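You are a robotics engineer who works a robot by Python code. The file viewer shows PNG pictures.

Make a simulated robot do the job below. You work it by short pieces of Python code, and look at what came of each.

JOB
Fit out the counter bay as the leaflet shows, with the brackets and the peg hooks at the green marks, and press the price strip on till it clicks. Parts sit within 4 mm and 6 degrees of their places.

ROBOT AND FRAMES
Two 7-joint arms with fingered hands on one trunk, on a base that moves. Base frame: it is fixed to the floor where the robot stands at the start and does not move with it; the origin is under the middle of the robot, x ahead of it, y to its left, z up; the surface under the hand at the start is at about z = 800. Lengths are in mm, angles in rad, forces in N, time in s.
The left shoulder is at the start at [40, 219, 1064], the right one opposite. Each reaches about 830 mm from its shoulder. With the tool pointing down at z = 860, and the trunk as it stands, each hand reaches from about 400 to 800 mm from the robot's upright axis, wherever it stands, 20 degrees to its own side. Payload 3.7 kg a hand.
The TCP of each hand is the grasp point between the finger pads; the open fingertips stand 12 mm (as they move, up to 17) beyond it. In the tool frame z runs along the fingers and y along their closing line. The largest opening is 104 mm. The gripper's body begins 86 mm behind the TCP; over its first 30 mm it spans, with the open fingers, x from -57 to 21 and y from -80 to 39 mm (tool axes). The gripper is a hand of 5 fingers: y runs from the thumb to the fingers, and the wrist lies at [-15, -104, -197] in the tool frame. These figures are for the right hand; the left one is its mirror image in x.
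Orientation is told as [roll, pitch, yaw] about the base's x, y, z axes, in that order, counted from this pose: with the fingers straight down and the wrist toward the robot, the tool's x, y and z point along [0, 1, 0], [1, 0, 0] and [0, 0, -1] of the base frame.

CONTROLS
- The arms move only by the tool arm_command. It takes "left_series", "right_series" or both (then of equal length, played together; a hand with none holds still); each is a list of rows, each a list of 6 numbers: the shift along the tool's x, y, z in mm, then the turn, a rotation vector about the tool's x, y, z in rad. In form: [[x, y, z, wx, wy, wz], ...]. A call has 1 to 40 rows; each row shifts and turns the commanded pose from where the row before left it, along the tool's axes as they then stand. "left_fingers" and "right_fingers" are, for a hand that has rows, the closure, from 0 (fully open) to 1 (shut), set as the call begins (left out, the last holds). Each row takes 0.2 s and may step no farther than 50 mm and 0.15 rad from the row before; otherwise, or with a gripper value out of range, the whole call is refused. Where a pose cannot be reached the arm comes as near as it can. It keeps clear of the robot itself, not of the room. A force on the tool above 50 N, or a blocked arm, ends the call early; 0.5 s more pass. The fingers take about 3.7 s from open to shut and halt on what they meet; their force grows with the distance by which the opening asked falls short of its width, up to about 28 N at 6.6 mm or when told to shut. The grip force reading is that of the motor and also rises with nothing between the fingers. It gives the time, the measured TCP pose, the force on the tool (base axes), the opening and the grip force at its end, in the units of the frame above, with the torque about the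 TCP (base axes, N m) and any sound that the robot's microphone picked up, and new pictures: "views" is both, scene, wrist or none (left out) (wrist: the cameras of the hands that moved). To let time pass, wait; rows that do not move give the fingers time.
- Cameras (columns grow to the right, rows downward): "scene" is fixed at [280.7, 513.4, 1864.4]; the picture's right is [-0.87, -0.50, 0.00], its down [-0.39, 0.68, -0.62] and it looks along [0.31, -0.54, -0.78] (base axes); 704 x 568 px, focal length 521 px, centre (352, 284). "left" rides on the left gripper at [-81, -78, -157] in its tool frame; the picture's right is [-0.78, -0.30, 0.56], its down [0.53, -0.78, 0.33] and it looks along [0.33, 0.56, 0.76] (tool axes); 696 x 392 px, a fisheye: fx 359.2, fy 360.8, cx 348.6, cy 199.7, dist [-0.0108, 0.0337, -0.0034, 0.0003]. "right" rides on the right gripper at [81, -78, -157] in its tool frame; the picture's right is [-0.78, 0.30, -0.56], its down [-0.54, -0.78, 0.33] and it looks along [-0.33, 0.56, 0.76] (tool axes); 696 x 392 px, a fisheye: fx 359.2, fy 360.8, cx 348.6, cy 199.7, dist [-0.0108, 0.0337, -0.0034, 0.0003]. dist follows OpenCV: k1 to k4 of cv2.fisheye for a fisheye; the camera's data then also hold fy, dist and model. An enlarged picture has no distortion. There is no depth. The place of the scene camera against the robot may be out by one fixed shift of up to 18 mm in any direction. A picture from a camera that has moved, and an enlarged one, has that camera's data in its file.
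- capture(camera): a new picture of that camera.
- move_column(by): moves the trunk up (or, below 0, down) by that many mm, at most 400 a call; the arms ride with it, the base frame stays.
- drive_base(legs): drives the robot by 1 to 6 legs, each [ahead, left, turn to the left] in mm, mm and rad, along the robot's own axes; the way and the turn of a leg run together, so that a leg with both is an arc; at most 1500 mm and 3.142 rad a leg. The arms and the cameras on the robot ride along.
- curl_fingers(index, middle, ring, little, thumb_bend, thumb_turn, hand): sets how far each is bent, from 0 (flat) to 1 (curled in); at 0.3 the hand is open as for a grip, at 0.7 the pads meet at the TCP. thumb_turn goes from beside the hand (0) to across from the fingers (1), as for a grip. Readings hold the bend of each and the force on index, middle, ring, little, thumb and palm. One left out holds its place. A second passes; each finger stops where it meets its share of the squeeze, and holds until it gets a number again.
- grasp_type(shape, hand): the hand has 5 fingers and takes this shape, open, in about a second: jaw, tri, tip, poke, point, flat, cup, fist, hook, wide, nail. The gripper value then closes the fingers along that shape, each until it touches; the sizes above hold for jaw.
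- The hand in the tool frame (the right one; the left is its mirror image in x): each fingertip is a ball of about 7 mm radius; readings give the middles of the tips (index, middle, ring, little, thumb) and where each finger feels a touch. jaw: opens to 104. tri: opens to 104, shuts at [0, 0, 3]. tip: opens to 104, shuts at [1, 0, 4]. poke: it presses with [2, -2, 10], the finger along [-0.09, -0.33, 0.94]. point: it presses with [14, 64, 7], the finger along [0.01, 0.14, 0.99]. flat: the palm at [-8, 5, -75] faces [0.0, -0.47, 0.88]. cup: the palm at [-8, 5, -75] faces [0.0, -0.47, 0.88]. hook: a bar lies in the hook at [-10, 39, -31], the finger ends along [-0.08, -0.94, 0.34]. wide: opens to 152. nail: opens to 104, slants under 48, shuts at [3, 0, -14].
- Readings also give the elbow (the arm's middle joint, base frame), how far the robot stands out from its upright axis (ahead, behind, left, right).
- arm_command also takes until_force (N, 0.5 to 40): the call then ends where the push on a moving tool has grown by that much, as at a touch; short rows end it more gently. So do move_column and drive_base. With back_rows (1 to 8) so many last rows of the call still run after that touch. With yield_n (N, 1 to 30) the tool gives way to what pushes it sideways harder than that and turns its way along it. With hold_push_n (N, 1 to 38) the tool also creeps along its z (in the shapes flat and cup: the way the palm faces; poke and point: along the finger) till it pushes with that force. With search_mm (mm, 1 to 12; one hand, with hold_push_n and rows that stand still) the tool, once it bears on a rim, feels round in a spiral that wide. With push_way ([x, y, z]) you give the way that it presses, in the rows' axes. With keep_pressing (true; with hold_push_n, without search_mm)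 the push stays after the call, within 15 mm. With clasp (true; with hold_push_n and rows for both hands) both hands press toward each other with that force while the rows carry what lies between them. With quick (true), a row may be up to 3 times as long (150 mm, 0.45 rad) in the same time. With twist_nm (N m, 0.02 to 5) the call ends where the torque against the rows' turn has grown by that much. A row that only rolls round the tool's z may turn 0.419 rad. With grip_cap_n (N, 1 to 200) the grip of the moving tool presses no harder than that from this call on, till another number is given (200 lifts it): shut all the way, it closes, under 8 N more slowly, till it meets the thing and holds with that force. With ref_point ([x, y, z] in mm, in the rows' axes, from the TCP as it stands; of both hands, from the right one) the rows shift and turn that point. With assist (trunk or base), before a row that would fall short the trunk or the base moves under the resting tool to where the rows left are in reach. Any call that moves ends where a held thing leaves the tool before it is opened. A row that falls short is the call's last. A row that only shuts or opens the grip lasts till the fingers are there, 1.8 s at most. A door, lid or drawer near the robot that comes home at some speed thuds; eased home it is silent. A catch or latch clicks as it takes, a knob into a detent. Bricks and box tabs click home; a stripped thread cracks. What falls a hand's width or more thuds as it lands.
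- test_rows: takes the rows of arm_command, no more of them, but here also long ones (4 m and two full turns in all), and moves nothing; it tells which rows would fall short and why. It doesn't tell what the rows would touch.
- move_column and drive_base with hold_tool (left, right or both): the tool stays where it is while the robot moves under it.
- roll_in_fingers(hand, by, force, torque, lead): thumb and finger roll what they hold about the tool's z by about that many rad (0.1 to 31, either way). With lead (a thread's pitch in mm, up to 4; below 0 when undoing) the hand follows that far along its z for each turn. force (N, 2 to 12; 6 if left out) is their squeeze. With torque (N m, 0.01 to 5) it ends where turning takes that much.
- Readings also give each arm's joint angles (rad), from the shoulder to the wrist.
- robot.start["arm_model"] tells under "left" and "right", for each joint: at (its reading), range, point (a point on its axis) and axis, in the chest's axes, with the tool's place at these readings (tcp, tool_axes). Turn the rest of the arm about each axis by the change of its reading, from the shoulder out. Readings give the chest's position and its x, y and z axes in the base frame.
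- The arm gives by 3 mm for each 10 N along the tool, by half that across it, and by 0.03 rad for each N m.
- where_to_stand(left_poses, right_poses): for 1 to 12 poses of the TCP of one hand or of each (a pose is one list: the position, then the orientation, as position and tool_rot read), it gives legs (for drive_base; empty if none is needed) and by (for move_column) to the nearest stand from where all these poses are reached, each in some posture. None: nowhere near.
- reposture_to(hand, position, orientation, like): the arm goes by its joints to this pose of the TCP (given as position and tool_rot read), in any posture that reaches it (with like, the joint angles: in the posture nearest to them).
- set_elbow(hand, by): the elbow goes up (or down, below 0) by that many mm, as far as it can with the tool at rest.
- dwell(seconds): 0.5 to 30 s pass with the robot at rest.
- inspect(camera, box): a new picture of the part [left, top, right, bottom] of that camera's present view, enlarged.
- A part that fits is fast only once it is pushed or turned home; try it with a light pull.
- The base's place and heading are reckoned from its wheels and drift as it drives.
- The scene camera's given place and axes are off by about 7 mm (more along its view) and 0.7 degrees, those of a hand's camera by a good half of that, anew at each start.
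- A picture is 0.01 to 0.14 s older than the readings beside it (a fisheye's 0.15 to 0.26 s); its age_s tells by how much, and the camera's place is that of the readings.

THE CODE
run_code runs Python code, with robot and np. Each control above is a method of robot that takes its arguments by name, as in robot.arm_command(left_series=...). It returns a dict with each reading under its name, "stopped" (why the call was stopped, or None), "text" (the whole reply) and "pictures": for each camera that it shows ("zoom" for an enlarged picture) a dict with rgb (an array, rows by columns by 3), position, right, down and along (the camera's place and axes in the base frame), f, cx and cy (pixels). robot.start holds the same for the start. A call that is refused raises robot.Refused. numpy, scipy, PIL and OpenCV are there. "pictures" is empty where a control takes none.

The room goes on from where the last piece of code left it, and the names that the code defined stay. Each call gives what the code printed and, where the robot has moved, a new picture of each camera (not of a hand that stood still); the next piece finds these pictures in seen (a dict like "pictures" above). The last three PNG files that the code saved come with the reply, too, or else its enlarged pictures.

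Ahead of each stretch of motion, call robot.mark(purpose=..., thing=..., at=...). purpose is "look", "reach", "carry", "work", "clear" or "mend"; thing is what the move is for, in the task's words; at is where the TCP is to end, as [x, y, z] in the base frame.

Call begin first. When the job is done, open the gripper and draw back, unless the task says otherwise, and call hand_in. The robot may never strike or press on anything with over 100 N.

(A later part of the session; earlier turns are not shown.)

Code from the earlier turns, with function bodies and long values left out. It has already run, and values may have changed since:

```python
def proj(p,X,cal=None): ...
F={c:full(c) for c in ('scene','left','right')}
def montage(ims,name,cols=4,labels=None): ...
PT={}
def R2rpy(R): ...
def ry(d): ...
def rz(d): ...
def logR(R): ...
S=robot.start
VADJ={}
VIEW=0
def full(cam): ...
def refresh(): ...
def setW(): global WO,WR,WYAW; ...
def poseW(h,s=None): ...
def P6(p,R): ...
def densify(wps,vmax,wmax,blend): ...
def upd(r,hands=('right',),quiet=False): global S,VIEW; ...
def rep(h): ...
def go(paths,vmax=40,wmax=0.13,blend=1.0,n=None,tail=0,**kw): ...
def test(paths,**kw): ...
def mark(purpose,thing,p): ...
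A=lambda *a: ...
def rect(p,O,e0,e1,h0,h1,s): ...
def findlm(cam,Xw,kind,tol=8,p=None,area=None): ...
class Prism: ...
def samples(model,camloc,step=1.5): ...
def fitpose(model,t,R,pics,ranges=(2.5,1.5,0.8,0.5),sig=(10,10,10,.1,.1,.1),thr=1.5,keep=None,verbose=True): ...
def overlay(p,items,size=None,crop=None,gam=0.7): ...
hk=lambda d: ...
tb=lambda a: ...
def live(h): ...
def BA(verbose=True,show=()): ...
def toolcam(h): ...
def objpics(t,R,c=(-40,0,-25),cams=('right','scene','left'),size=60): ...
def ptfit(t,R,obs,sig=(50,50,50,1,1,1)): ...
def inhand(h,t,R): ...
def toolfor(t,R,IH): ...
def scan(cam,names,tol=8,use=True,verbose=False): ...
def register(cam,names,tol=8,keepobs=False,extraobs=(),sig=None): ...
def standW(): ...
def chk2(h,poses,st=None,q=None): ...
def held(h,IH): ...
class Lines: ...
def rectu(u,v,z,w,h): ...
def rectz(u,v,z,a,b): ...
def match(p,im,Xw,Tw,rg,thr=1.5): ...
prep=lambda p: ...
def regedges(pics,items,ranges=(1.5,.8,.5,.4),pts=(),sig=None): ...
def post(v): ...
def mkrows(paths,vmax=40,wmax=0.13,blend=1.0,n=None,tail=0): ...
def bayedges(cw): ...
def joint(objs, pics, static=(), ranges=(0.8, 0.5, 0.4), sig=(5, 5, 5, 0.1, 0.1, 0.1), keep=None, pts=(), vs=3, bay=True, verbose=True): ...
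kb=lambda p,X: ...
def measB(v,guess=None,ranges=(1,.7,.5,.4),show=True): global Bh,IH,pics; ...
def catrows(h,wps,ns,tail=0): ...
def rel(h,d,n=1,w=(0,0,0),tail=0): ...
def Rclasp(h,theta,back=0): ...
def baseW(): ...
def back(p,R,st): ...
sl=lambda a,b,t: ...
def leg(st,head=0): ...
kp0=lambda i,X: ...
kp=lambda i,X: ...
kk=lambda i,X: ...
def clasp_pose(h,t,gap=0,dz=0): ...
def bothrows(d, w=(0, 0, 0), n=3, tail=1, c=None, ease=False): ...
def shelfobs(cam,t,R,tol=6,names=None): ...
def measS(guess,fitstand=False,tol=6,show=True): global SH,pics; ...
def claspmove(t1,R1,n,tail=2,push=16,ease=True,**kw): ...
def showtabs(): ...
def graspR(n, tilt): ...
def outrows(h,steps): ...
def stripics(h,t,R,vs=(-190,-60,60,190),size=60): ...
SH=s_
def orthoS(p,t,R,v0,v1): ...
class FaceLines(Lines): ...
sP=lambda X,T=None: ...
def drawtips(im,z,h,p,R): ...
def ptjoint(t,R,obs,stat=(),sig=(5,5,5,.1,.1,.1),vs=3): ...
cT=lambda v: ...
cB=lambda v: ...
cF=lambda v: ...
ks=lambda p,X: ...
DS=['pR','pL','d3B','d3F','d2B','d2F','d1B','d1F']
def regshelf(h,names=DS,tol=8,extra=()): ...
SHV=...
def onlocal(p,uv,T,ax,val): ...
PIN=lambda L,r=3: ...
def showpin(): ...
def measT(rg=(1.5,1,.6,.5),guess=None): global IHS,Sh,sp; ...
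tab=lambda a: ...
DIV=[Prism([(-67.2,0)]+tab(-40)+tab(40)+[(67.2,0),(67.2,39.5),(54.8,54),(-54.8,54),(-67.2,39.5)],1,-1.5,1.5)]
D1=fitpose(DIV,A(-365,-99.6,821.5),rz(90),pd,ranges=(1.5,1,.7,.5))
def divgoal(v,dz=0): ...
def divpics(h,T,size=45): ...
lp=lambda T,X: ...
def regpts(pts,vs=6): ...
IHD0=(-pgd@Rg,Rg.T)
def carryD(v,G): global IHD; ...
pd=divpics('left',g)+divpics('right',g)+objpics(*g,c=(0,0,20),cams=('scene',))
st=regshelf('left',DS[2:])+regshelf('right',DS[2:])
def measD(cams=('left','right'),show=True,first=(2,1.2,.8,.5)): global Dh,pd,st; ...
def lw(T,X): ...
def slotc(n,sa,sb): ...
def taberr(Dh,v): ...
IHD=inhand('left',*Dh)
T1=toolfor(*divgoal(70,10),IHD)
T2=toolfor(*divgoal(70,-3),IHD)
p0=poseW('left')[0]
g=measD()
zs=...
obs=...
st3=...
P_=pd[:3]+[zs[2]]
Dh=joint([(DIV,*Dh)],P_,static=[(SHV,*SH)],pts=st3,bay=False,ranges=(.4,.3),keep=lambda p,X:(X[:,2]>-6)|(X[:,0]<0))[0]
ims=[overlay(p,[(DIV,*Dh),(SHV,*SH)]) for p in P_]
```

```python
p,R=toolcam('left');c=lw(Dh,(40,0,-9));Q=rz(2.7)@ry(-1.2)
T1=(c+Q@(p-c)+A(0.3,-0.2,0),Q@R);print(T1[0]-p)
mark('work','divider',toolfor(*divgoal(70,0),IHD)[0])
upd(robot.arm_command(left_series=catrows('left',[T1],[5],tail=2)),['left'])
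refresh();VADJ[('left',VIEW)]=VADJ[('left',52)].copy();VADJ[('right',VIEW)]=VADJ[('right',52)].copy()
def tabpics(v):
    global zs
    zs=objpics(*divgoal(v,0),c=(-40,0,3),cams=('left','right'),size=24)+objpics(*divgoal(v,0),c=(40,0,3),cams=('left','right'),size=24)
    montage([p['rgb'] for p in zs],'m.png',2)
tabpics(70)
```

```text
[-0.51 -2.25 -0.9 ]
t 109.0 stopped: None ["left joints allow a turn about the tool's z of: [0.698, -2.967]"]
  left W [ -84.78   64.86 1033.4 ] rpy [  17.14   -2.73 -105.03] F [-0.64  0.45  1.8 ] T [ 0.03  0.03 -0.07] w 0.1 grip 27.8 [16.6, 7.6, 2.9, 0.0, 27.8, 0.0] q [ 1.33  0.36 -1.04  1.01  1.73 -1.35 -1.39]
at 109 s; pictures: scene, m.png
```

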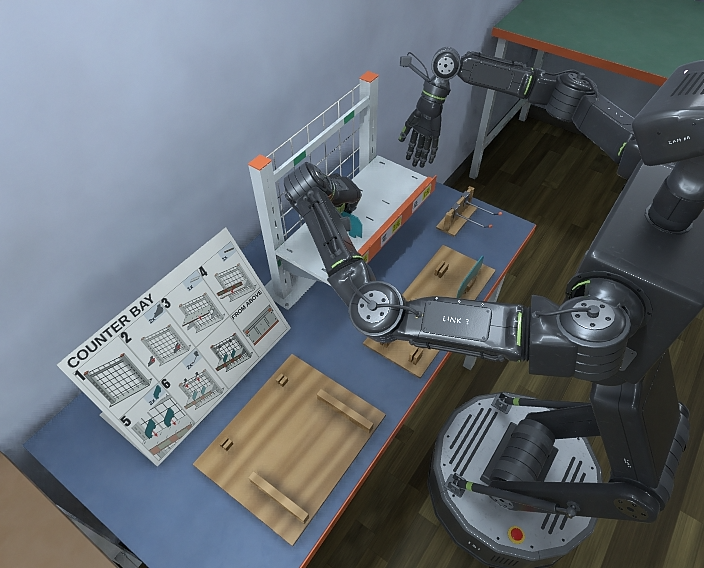

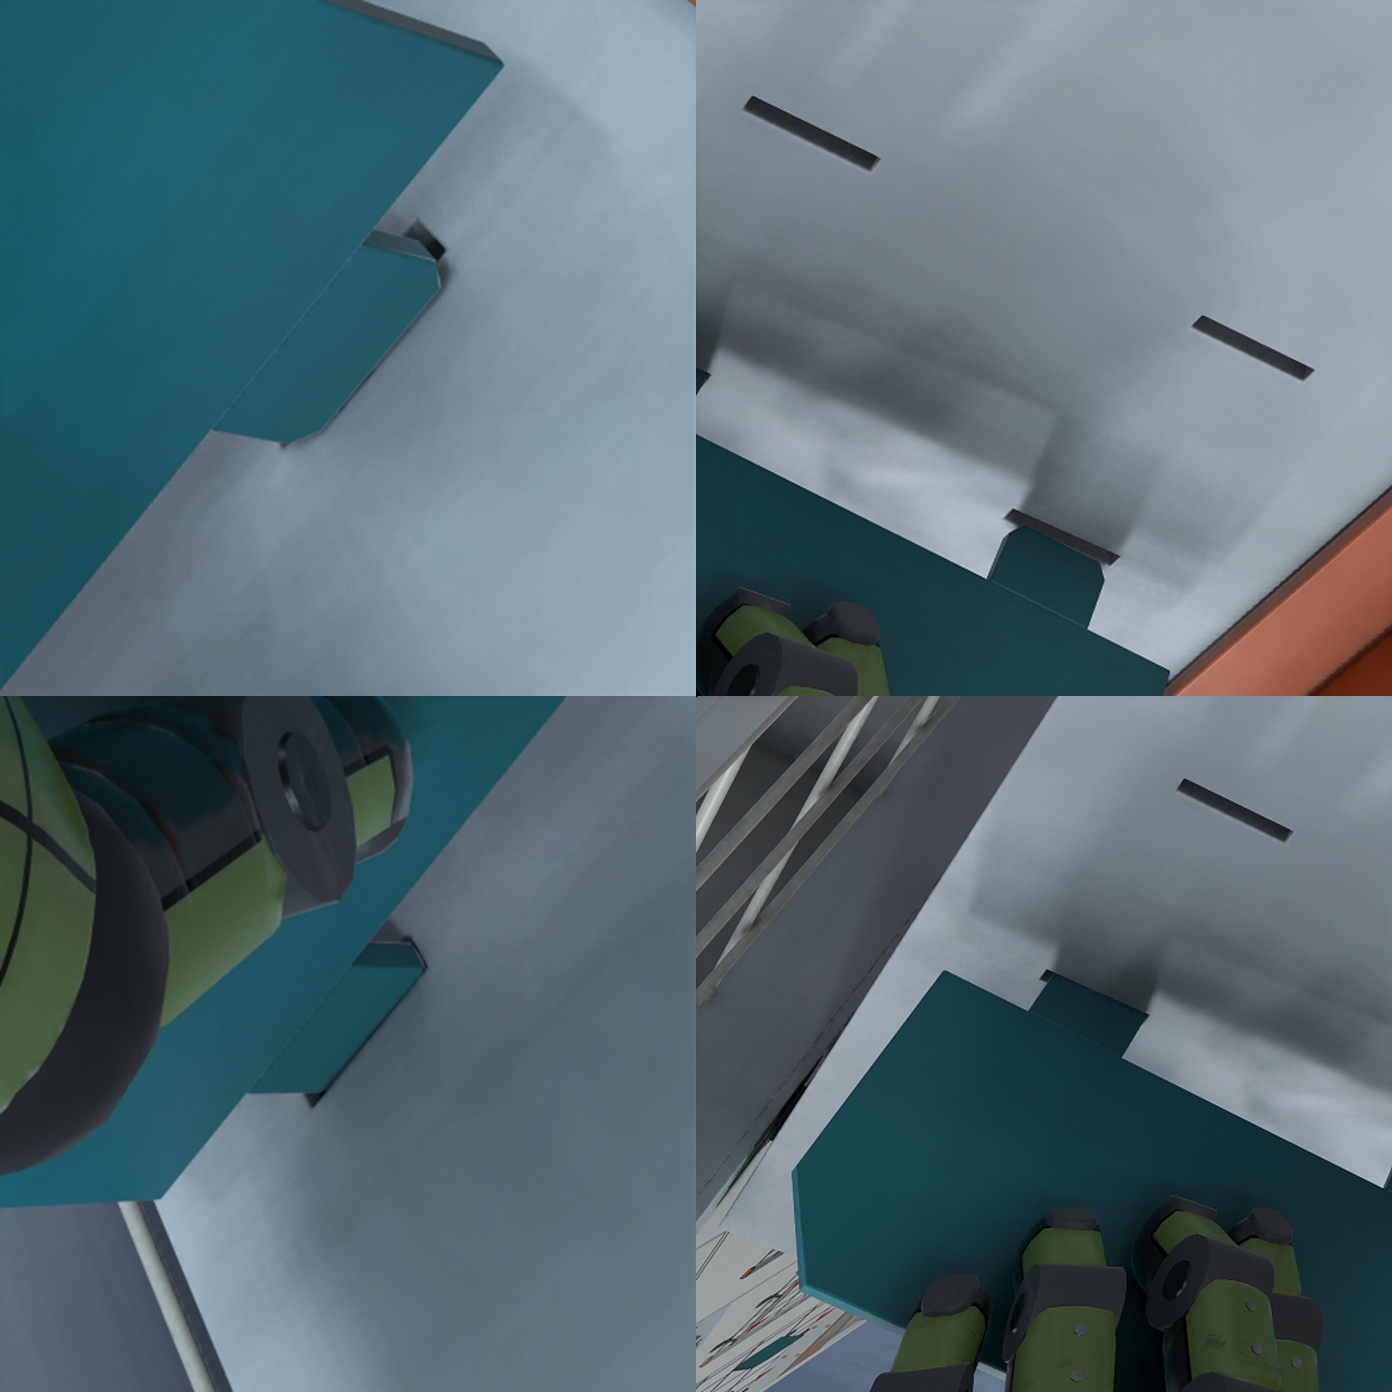

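```python
st=regshelf('right',DS[2:])
obs=[(zs[0],(-67.2,1.5,0),(503,66)),(zs[0],(-50,1.5,0),(363,244)),(zs[0],(-30,1.5,0),(211,431)),
(zs[2],(67.2,1.5,0),(160,503)),(zs[2],(50,1.5,0),(247,398)),(zs[2],(30,1.5,0),(352,270)),
(zs[3],(67.2,-1.5,0),(249,274)),(zs[3],(50,-1.5,0),(332,314)),(zs[3],(30,-1.5,0),(426,361)),(zs[3],(67.2,-1.5,39.5),(97,472)),
(zs[1],(-67.2,-1.5,0),(473,672)),(zs[1],(-50,-1.5,0),(392,628)),(zs[1],(-30,-1.5,0),(294,580))]
st3=st+[(slotc('d1F',-1,1),zs[0],np.array((446,249))),(slotc('d1F',-1,-1),zs[0],np.array((418,220))),(slotc('d1B',-1,1),zs[2],np.array((428,269))),(slotc('d1B',1,1),zs[2],np.array((312,412))),
(slotc('d1F',-1,-1),zs[1],np.array((424,557))),(slotc('d1F',1,-1),zs[1],np.array((316,509)))]
Dh=ptjoint(*Dh,obs,st3);print(Dh[0]);taberr(Dh,70)
Dh=joint([(DIV,*Dh)],zs,static=[(SHV,*SH)],pts=st3,bay=False,ranges=(.4,.3),keep=lambda p,X:(X[:,2]>-6)|(X[:,0]<0))[0]
ims=[overlay(p,[(DIV,*Dh),(SHV,*SH)]) for p in zs]
montage(ims,'m.png',2);taberr(Dh,70)
```

```text
regshelf right ['d3B', 'd3F', 'd2B', 'd2F'] [-4.52  1.93 -1.25] [-0.1   0.41 -0.46] 0.47
pt res 4.8
[ -81.56   70.22 1006.16]
tab -40 [-0.67  1.72  0.22]
tab 40 [-0.74 -0.34 -2.53]
obj [ -81.54   70.18 1006.36] [ 0.52  1.26 -1.48] moved [ 0.01 -0.04  0.19] [ 1.2  -0.09 -0.12]
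   [(('left', 53), array([-1.84,  1.24, -2.49]), array([-0.2 , -0.09, -0.48])), (('right', 53), array([-4.19,  2.56, -1.78]), array([ 0.04,  0.38, -0.43]))]
   [('l', 0, 63, 0.9), ('l', -1, 8, 0.52), ('r', 0, 63, 0.25), ('r', -1, 98, 0.29), ('l', 0, 39, 0.06), ('l', -1, 29, 0.68), ('r', 0, 96, 0.36), ('r', -1, 132, 0.52)]
tab -40 [-0.64  1.99  0.37]
tab 40 [-0.71 -0.2  -2.29]
at 109 s; pictures: m.png
```

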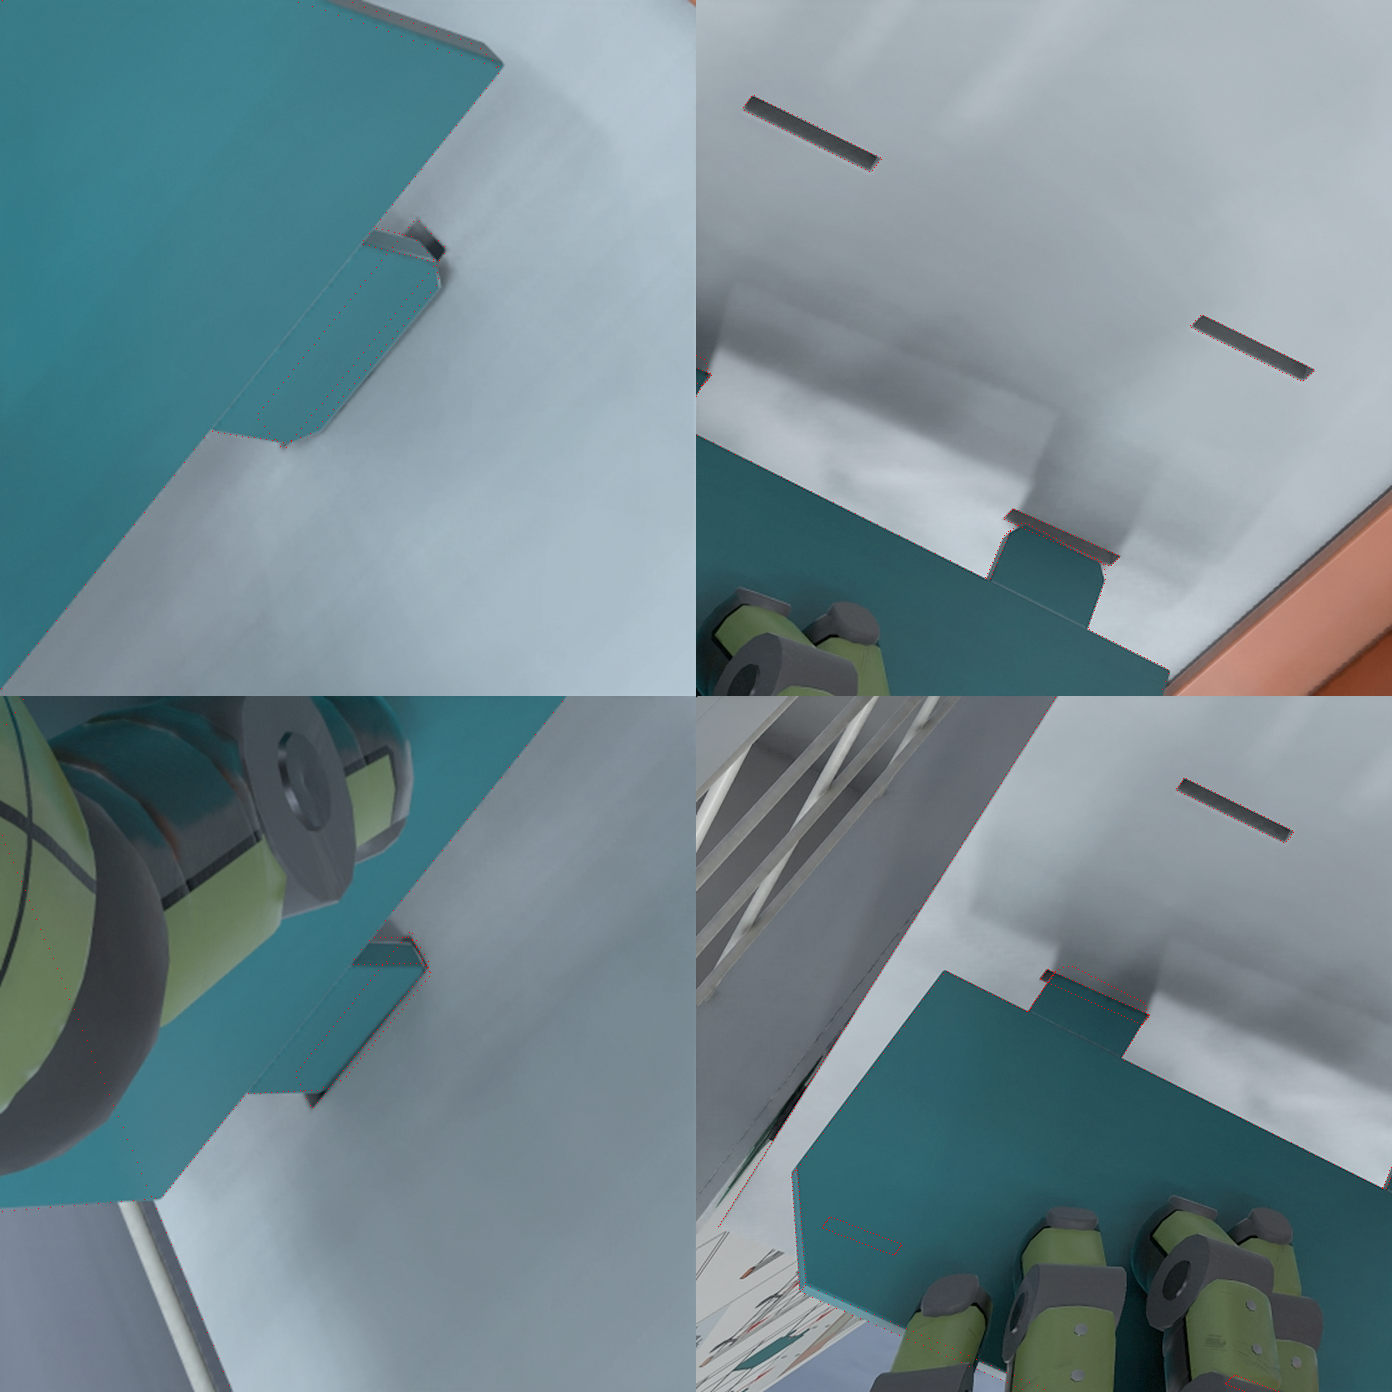

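```python
p,R=toolcam('left');c=lw(Dh,(25,0,-9));Q=rz(1.7)@ry(0.7)
T1=(c+Q@(p-c)+A(0.5,0,-0.3),Q@R);print(T1[0]-p)
upd(robot.arm_command(left_series=catrows('left',[T1],[4],tail=2)),['left'])
def keepadj():
    refresh()
    for h in ('left','right'):
        k=max(v for c,v in VADJ if c==h and v<VIEW);VADJ[(h,VIEW)]=VADJ[(h,k)].copy()
keepadj();tabpics(70)
```

```text
[ 1.03 -0.83  0.05]
t 110.3 stopped: None ["left joints allow a turn about the tool's z of: [0.698, -4.014]"]
  left W [ -84.53   64.18 1032.7 ] rpy [  16.56   -3.14 -103.31] F [-0.54 -0.65  0.  ] T [ 0.01 -0.04  0.01] w 0.1 grip 28.7 [16.4, 7.6, 2.7, 0.1, 26.8, 0.1] q [ 1.33  0.37 -1.04  1.02  1.72 -1.33 -1.35]
at 110 s; pictures: scene, m.png
```

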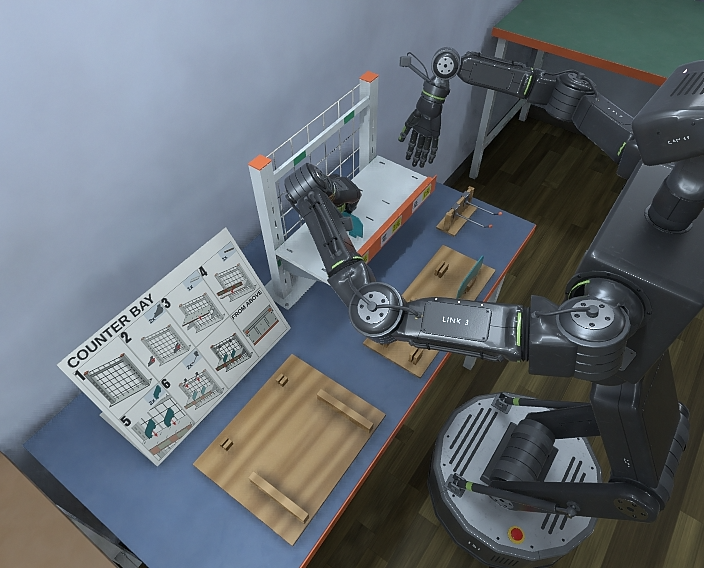

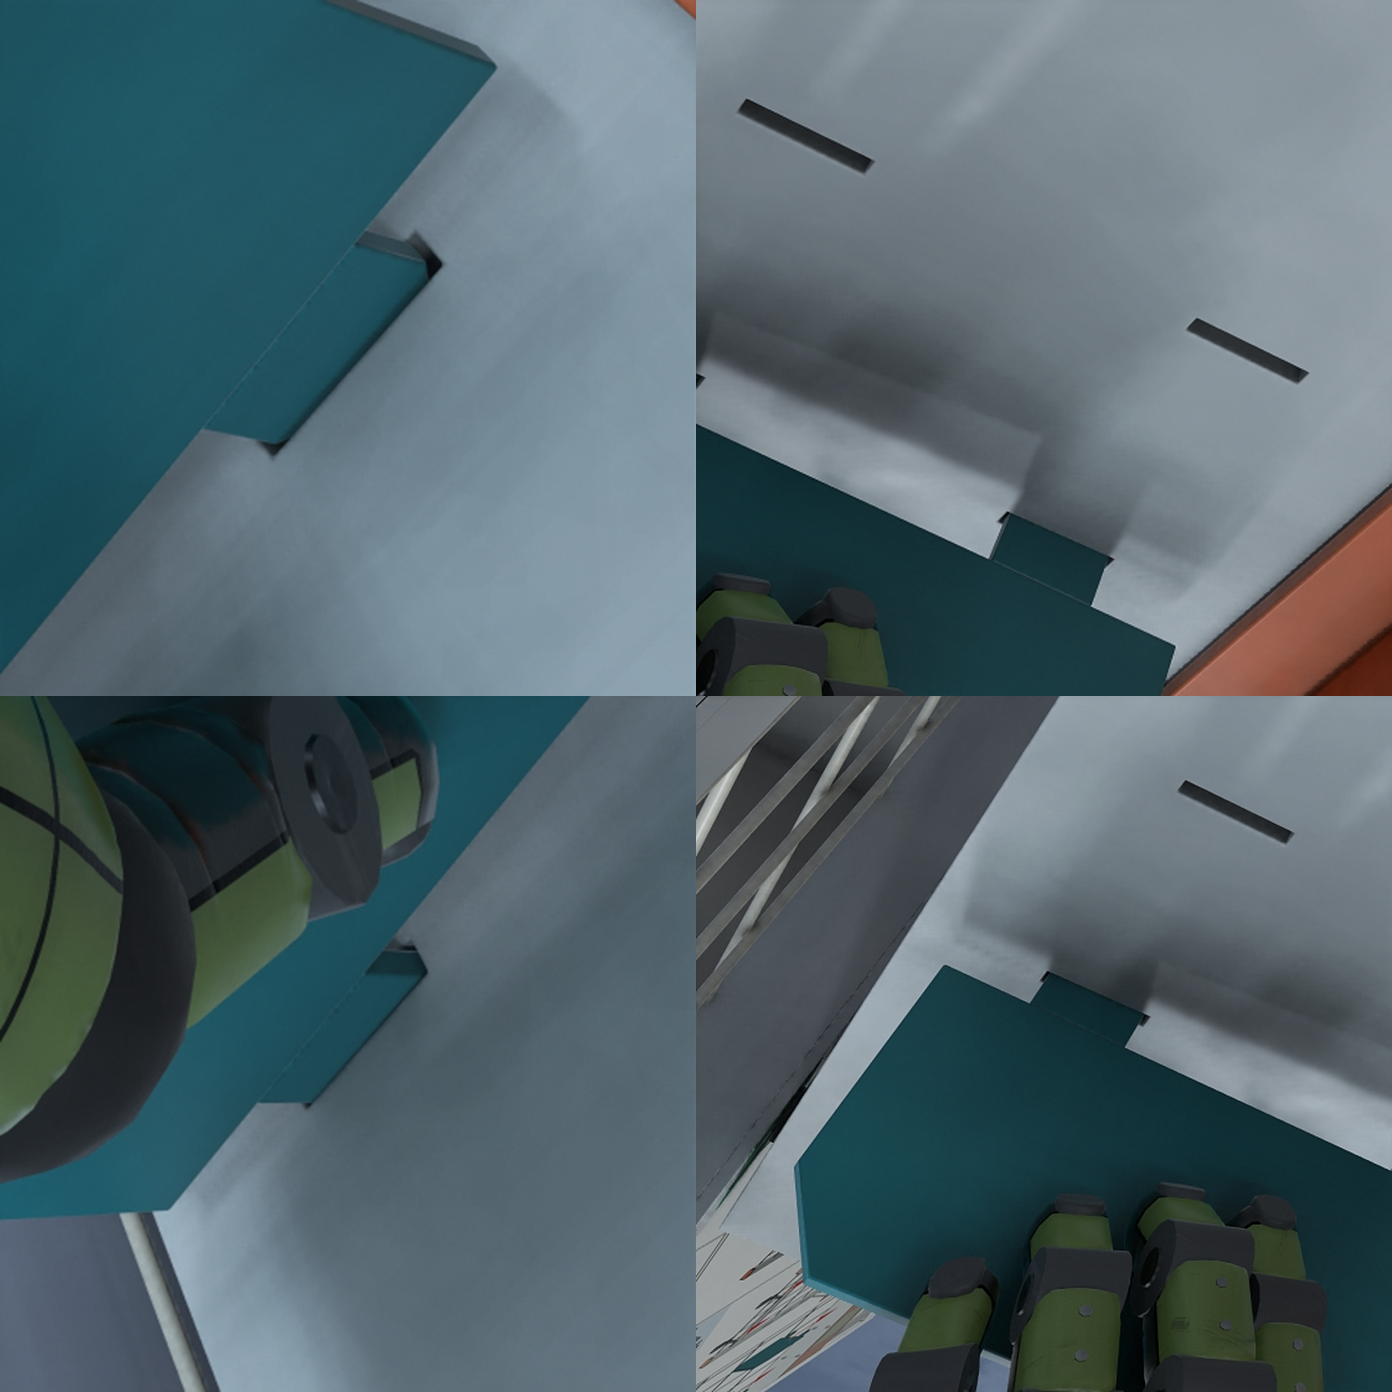

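```python
p0=poseW('left')[0]
upd(robot.arm_command(left_series=rel('left',(0,0.3,-13),4,w=(0,0,-0.8)),until_force=6),['left'])
print(poseW('left')[0]-p0)
keepadj();tabpics(70)
```

```text
t 111.9 stopped: stopped in row 4 (left hand): the force on the tool changed by as much as was asked; the commanded pose now lies on the row's line, as far along as the tool got ["left joints allow a turn about the tool's z of: [0.524, -4.014]", "stopped in row 4 (left hand): the force on the tool changed by as much as was asked; the commanded pose now lies on the row's line, as far along as the tool got"]
  left W [ -84.16   64.6  1025.1 ] rpy [  16.39   -3.14 -103.89] F [-3.    1.04  0.9 ] T [ 0.02 -0.07 -0.02] w 0.1 grip 28.2 [16.0, 8.1, 2.9, 0.0, 27.6, 0.1] q [ 1.31  0.36 -1.04  0.99  1.72 -1.33 -1.38]
[ 0.37  0.42 -7.6 ]
at 112 s; pictures: scene, left, m.png
```

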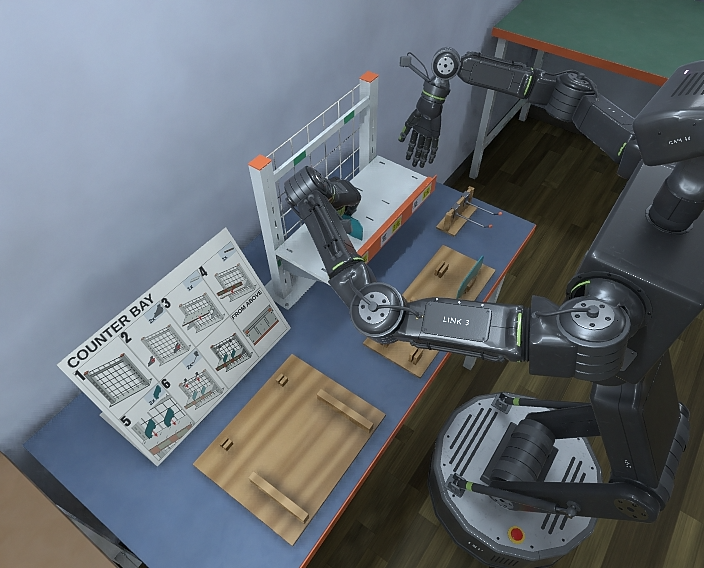

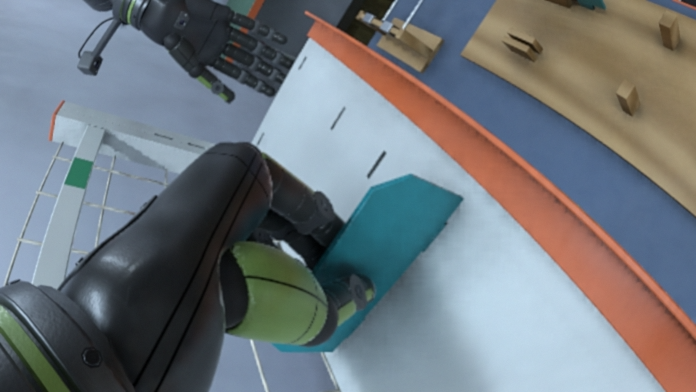

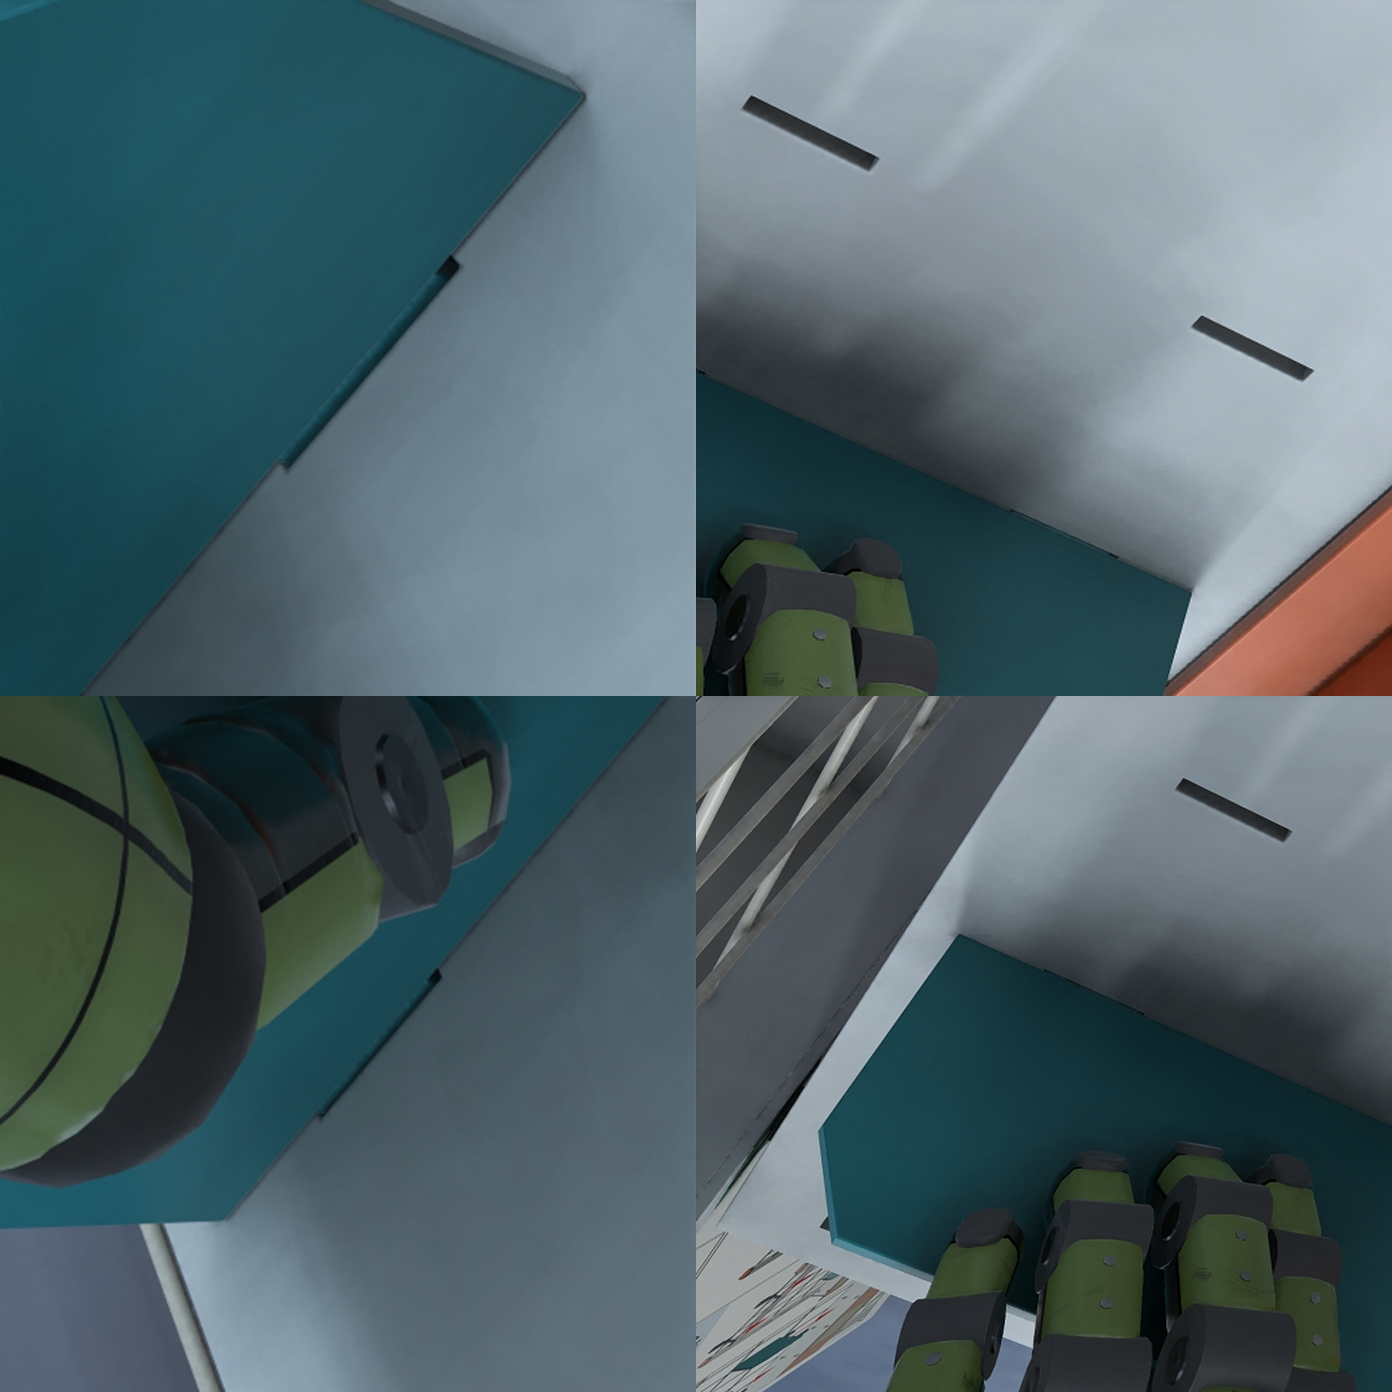

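```python
print('tcp in div',-IHD0[1].T@IHD0[0],-IHD[1].T@IHD[0])
IHD1=(-IHD[1]@A(-3,-0.8,31),IHD[1].copy())
GD1=toolfor(*D1,IHD1);print(D1[0],GD1[0],np.degrees(R2rpy(GD1[1])))
tips=np.array(S['left_fingertips']);print('tips in div',((tips-IHD1[0])@IHD1[1]).round(1))
p,R=poseW('left')
path=[(p+A(0,0,45),R),(p+A(-25,0,75),R),(A(-235,10,1095),sl(R,GD1[1],.4)),(A(-330,-60,1030),sl(R,GD1[1],.8)),(GD1[0]+A(0,0,75),GD1[1]),(GD1[0]+A(0,0,14),GD1[1])]
chk2('left',path+[GD1])
test({'left':path})
pl=toolfor(*divgoal(-70,0),IHD1);chk2('left',[(pl[0]+A(0,0,60),pl[1]),pl])
```

```text
tcp in div [-3.  -1.8 32.5] [-3.83 -0.11 29.4 ]
[-365.13  -99.98  822.03] [-364.32 -102.94  853.04] [ 15.38  -3.59 -17.41]
tips in div [[ -8.7  -4.6  26.6]
 [  7.6  -7.4  30. ]
 [ 21.3  -8.4  38. ]
 [ 33.7 -12.4  54.4]
 [ -0.8   5.   28. ]]
[ -84.   65. 1070.] [ 1.39  0.35 -1.03  0.99  1.74 -1.39 -1.33] err 0.0 0.000 margin 0.61 elbow [-349.  315. 1181.] wrist [ -97.  186. 1258.]
[-109.   65. 1100.] [ 1.42  0.42 -1.04  1.15  1.77 -1.4  -1.21] err 0.0 0.000 margin 0.61 elbow [-355.  336. 1191.] wrist [-122.  186. 1288.]
[-235.   10. 1095.] [ 1.47  0.58 -1.26  2.01  1.21 -1.19  0.15] err 0.0 0.000 margin 0.51 elbow [-374.  381. 1204.] wrist [-314.  104. 1282.]
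[-330.  -60. 1030.] [ 1.72  0.12 -1.71  2.16  0.88 -1.56  1.42] err 0.0 0.000 margin 0.35 elbow [-336.  241. 1269.] wrist [-448.  -25. 1217.]
[-364. -103.  928.] [ 1.51 -0.21 -1.91  1.91  0.8  -1.74  1.82] err 0.0 0.000 margin 0.19 elbow [-346.  138. 1201.] wrist [-487. -104. 1115.]
[-364. -103.  867.] [ 1.22 -0.16 -1.92  1.82  0.51 -1.78  1.68] err 0.0 0.000 margin 0.23 elbow [-362.  155. 1113.] wrist [-487. -104. 1054.]
[-364. -103.  853.] [ 1.09 -0.12 -1.86  1.79  0.37 -1.81  1.58] err 0.0 0.000 margin 0.20 elbow [-377.  165. 1076.] wrist [-487. -104. 1040.]
every row is in reach
left fingertips at the last pose, as now bent (base frame): [[463.0, -356.0, 857.0], [467.0, -340.0, 861.0], [470.0, -326.0, 869.0], [474.0, -314.0, 885.0], [454.0, -347.0, 860.0]]
[ -84.  -71. 1087.] [ 1.5  -0.02 -1.06  0.65  1.7  -1.35 -1.35] err 0.0 0.000 margin 0.38 elbow [-334.  198. 1213.] wrist [ -88.   51. 1274.]
[ -84.  -71. 1027.] [ 1.39 -0.02 -1.06  0.67  1.66 -1.28 -1.4 ] err 0.0 0.000 margin 0.39 elbow [-337.  201. 1178.] wrist [ -88.   51. 1214.]
at 112 s; pictures: scene
```

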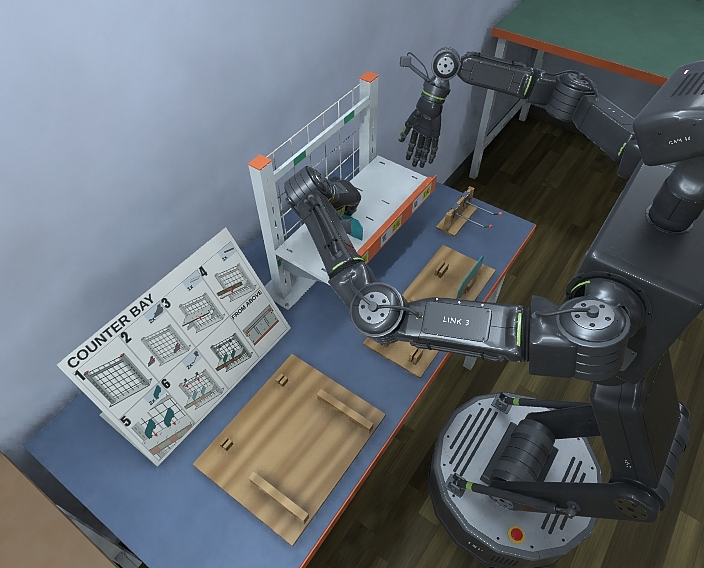

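```python
IHD1=(-IHD[1]@A(-3,-0.2,31),IHD[1].copy());GD1=toolfor(*D1,IHD1)
mark('clear','divider',p+A(0,0,45))
upd(robot.arm_command(left_series=[[0.]*6],left_fingers=0.72),['left'])
p,R=poseW('left')
path=[(p+A(0,0,45),R),(p+A(-25,0,75),R),(A(-235,10,1095),sl(R,GD1[1],.4)),(A(-330,-60,1030),sl(R,GD1[1],.8)),(GD1[0]+A(0,0,85),GD1[1]),(GD1[0]+A(0,0,14),GD1[1])]
print(S['left_fingertips'])
assert S['left_width']>18
mark('reach','second divider',GD1[0])
go({'left':path},vmax=34,wmax=0.13,blend=0.8,tail=2)
refresh()
pd=divpics('left',D1)+objpics(*D1,c=(0,0,20),cams=('scene',),size=90)+objpics(*divgoal(70,0),c=(0,0,20),cams=('right',),size=85)
ims=[overlay(p,[(DIV,*D1),(DIV,*divgoal(70,0))]) for p in pd]
montage(ims,'m.png',2)
```

```text
t 113.1 stopped: None ["left joints allow a turn about the tool's z of: [0.524, -4.014]"]
  left W [ -83.07   63.39 1024.5 ] rpy [  16.39   -3.14 -103.89] F [ 1.   -0.01  0.  ] T [0.02 0.02 0.02] w 28.6 grip 0.1 [0.0, 0.0, 0.0, 0.0, 0.0, 0.0] q [ 1.31  0.36 -1.04  0.99  1.72 -1.33 -1.38]
[[-5.6, 20.7, 3.7], [11.1, 21.2, 3.7], [26.4, 21.9, -0.2], [43.5, 22.5, -12.5], [-0.1, -22.6, 2.6]]
t 117.8 stopped: None ["left joints allow a turn about the tool's z of: [2.967, -0.175]"]
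  left W [-364.83 -102.65  864.65] rpy [ 15.66  -3.79 -17.6 ] F [-0.54  0.45 -0.1 ] T [ 0.   -0.03 -0.03] w 28.9 grip 0.0 [0.0, 0.1, 0.0, 0.1, 0.0, 0.0] q [ 0.95 -0.08 -1.72  1.83  0.21 -1.89  1.4 ]
   err [ 0.08  0.29 -2.38] [ 0.2  -0.27 -0.17]
at 118 s; pictures: scene, left, m.png
```

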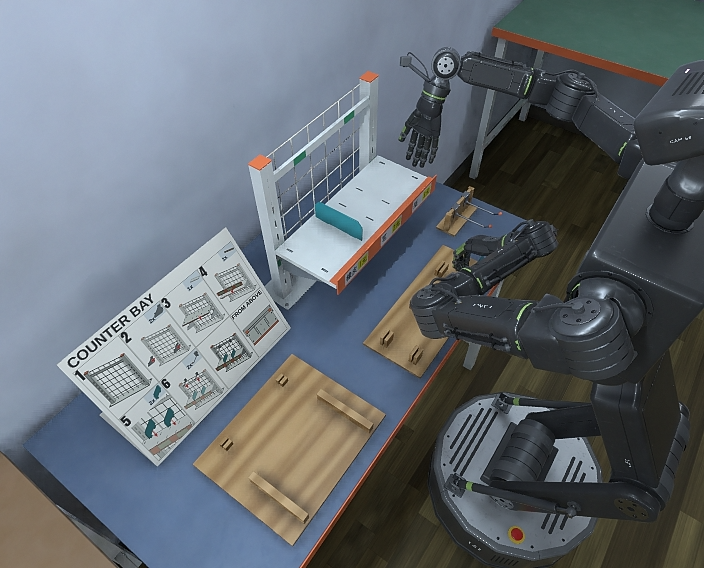

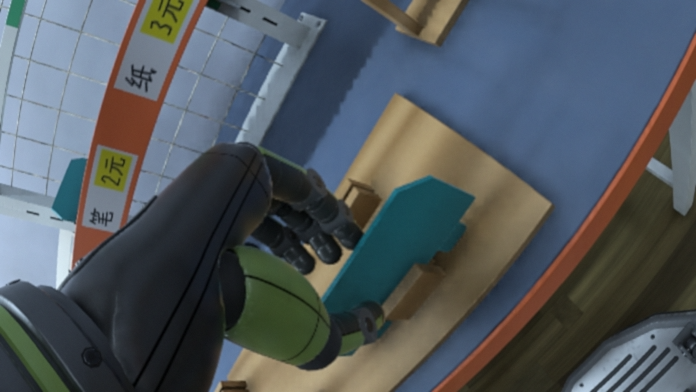

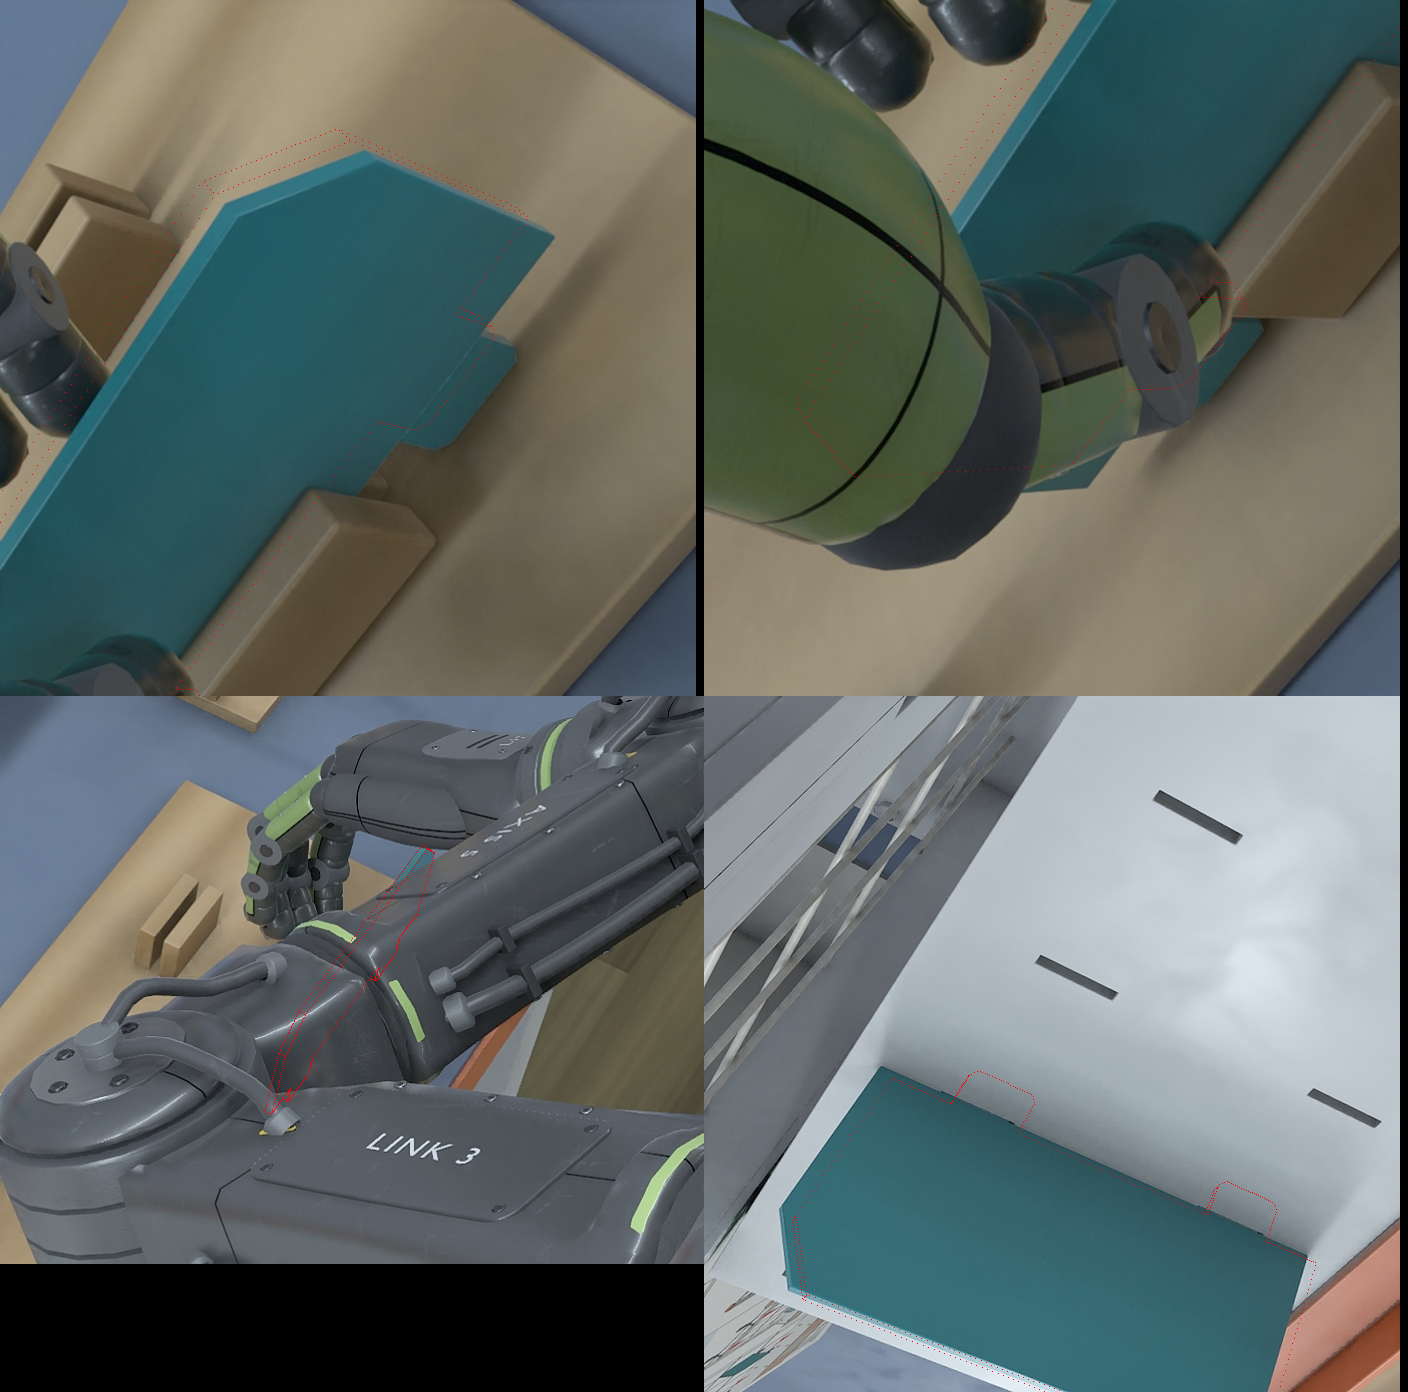

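```python
pts=[(lp(D1,X),pp,np.array(uv)) for X,pp,uv in [((-67.2,1.5,0),pd[0],(553,237)),((-67.2,1.5,39.5),pd[0],(376,161)),((-54.8,1.5,54),pd[0],(235,215)),((-50,1.5,0),pd[0],(484,336)),((-30,1.5,0),pd[0],(399,444)),((67.2,1.5,0),pd[1],(384,488))]]
print(proj(F['left'],PT['jig_BR']),proj(F['left'],PT['jig_FR']))
regpts(pts)
print(proj(F['left'],PT['jig_BR']),proj(F['left'],PT['jig_FR']))
joint([],pd[:2],static=[(DIV,*D1)],pts=pts,bay=False,ranges=(.5,.4))
p,R=toolcam('left');print(p,GD1[0]-p,np.degrees(logR(GD1[1]@R.T)))
st=regshelf('right',DS[2:])
pp=[pd[3]]+objpics(*divgoal(70,0),c=(0,0,20),cams=('scene',),size=85)
DA=fitpose(DIV,*divgoal(70,0),pp,ranges=(1.5,1,.6),keep=lambda i,X:X[:,2]>=0)
montage([overlay(p,[(DIV,*D1),(DIV,*DA),(SHV,*SH)]) for p in pd[:2]+pp],'m.png',2)
```

```text
[391.95  91.95] [544.73 197.5 ]
regpts [-0.77 -2.91  3.03] [-0.11 -0.48 -0.14] [ 2.2  0.1 -0.2  0.   2.1  0.9 -3.9 -0.8 -0.9 -1.8  0.2  1.5]
[396.63  93.67] [551.93 203.06]
   [(('left', 57), array([-1.28, -3.35,  3.21]), array([-0.25, -0.33, -0.15]))]
   [('l', -1, 147, 0.47), ('l', -1, 80, 0.41)]
[-362.47 -101.91  864.35] [ -2.45  -1.03 -11.31] [-0.36  0.4  -0.22]
regshelf right ['d3B', 'd3F', 'd2B', 'd2F'] [-2.9   1.4   0.45] [-0.07  0.38 -0.58] 0.43
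fit t [-80.48  69.54 995.86] rpy [ 0.42 -0.76 -0.12] moved [0.65 0.14 0.14] [ 0.38 -0.12 -0.2 ] [('right', 106, 0.31), ('scene', 175, 0.31)]
at 118 s; pictures: m.png
```

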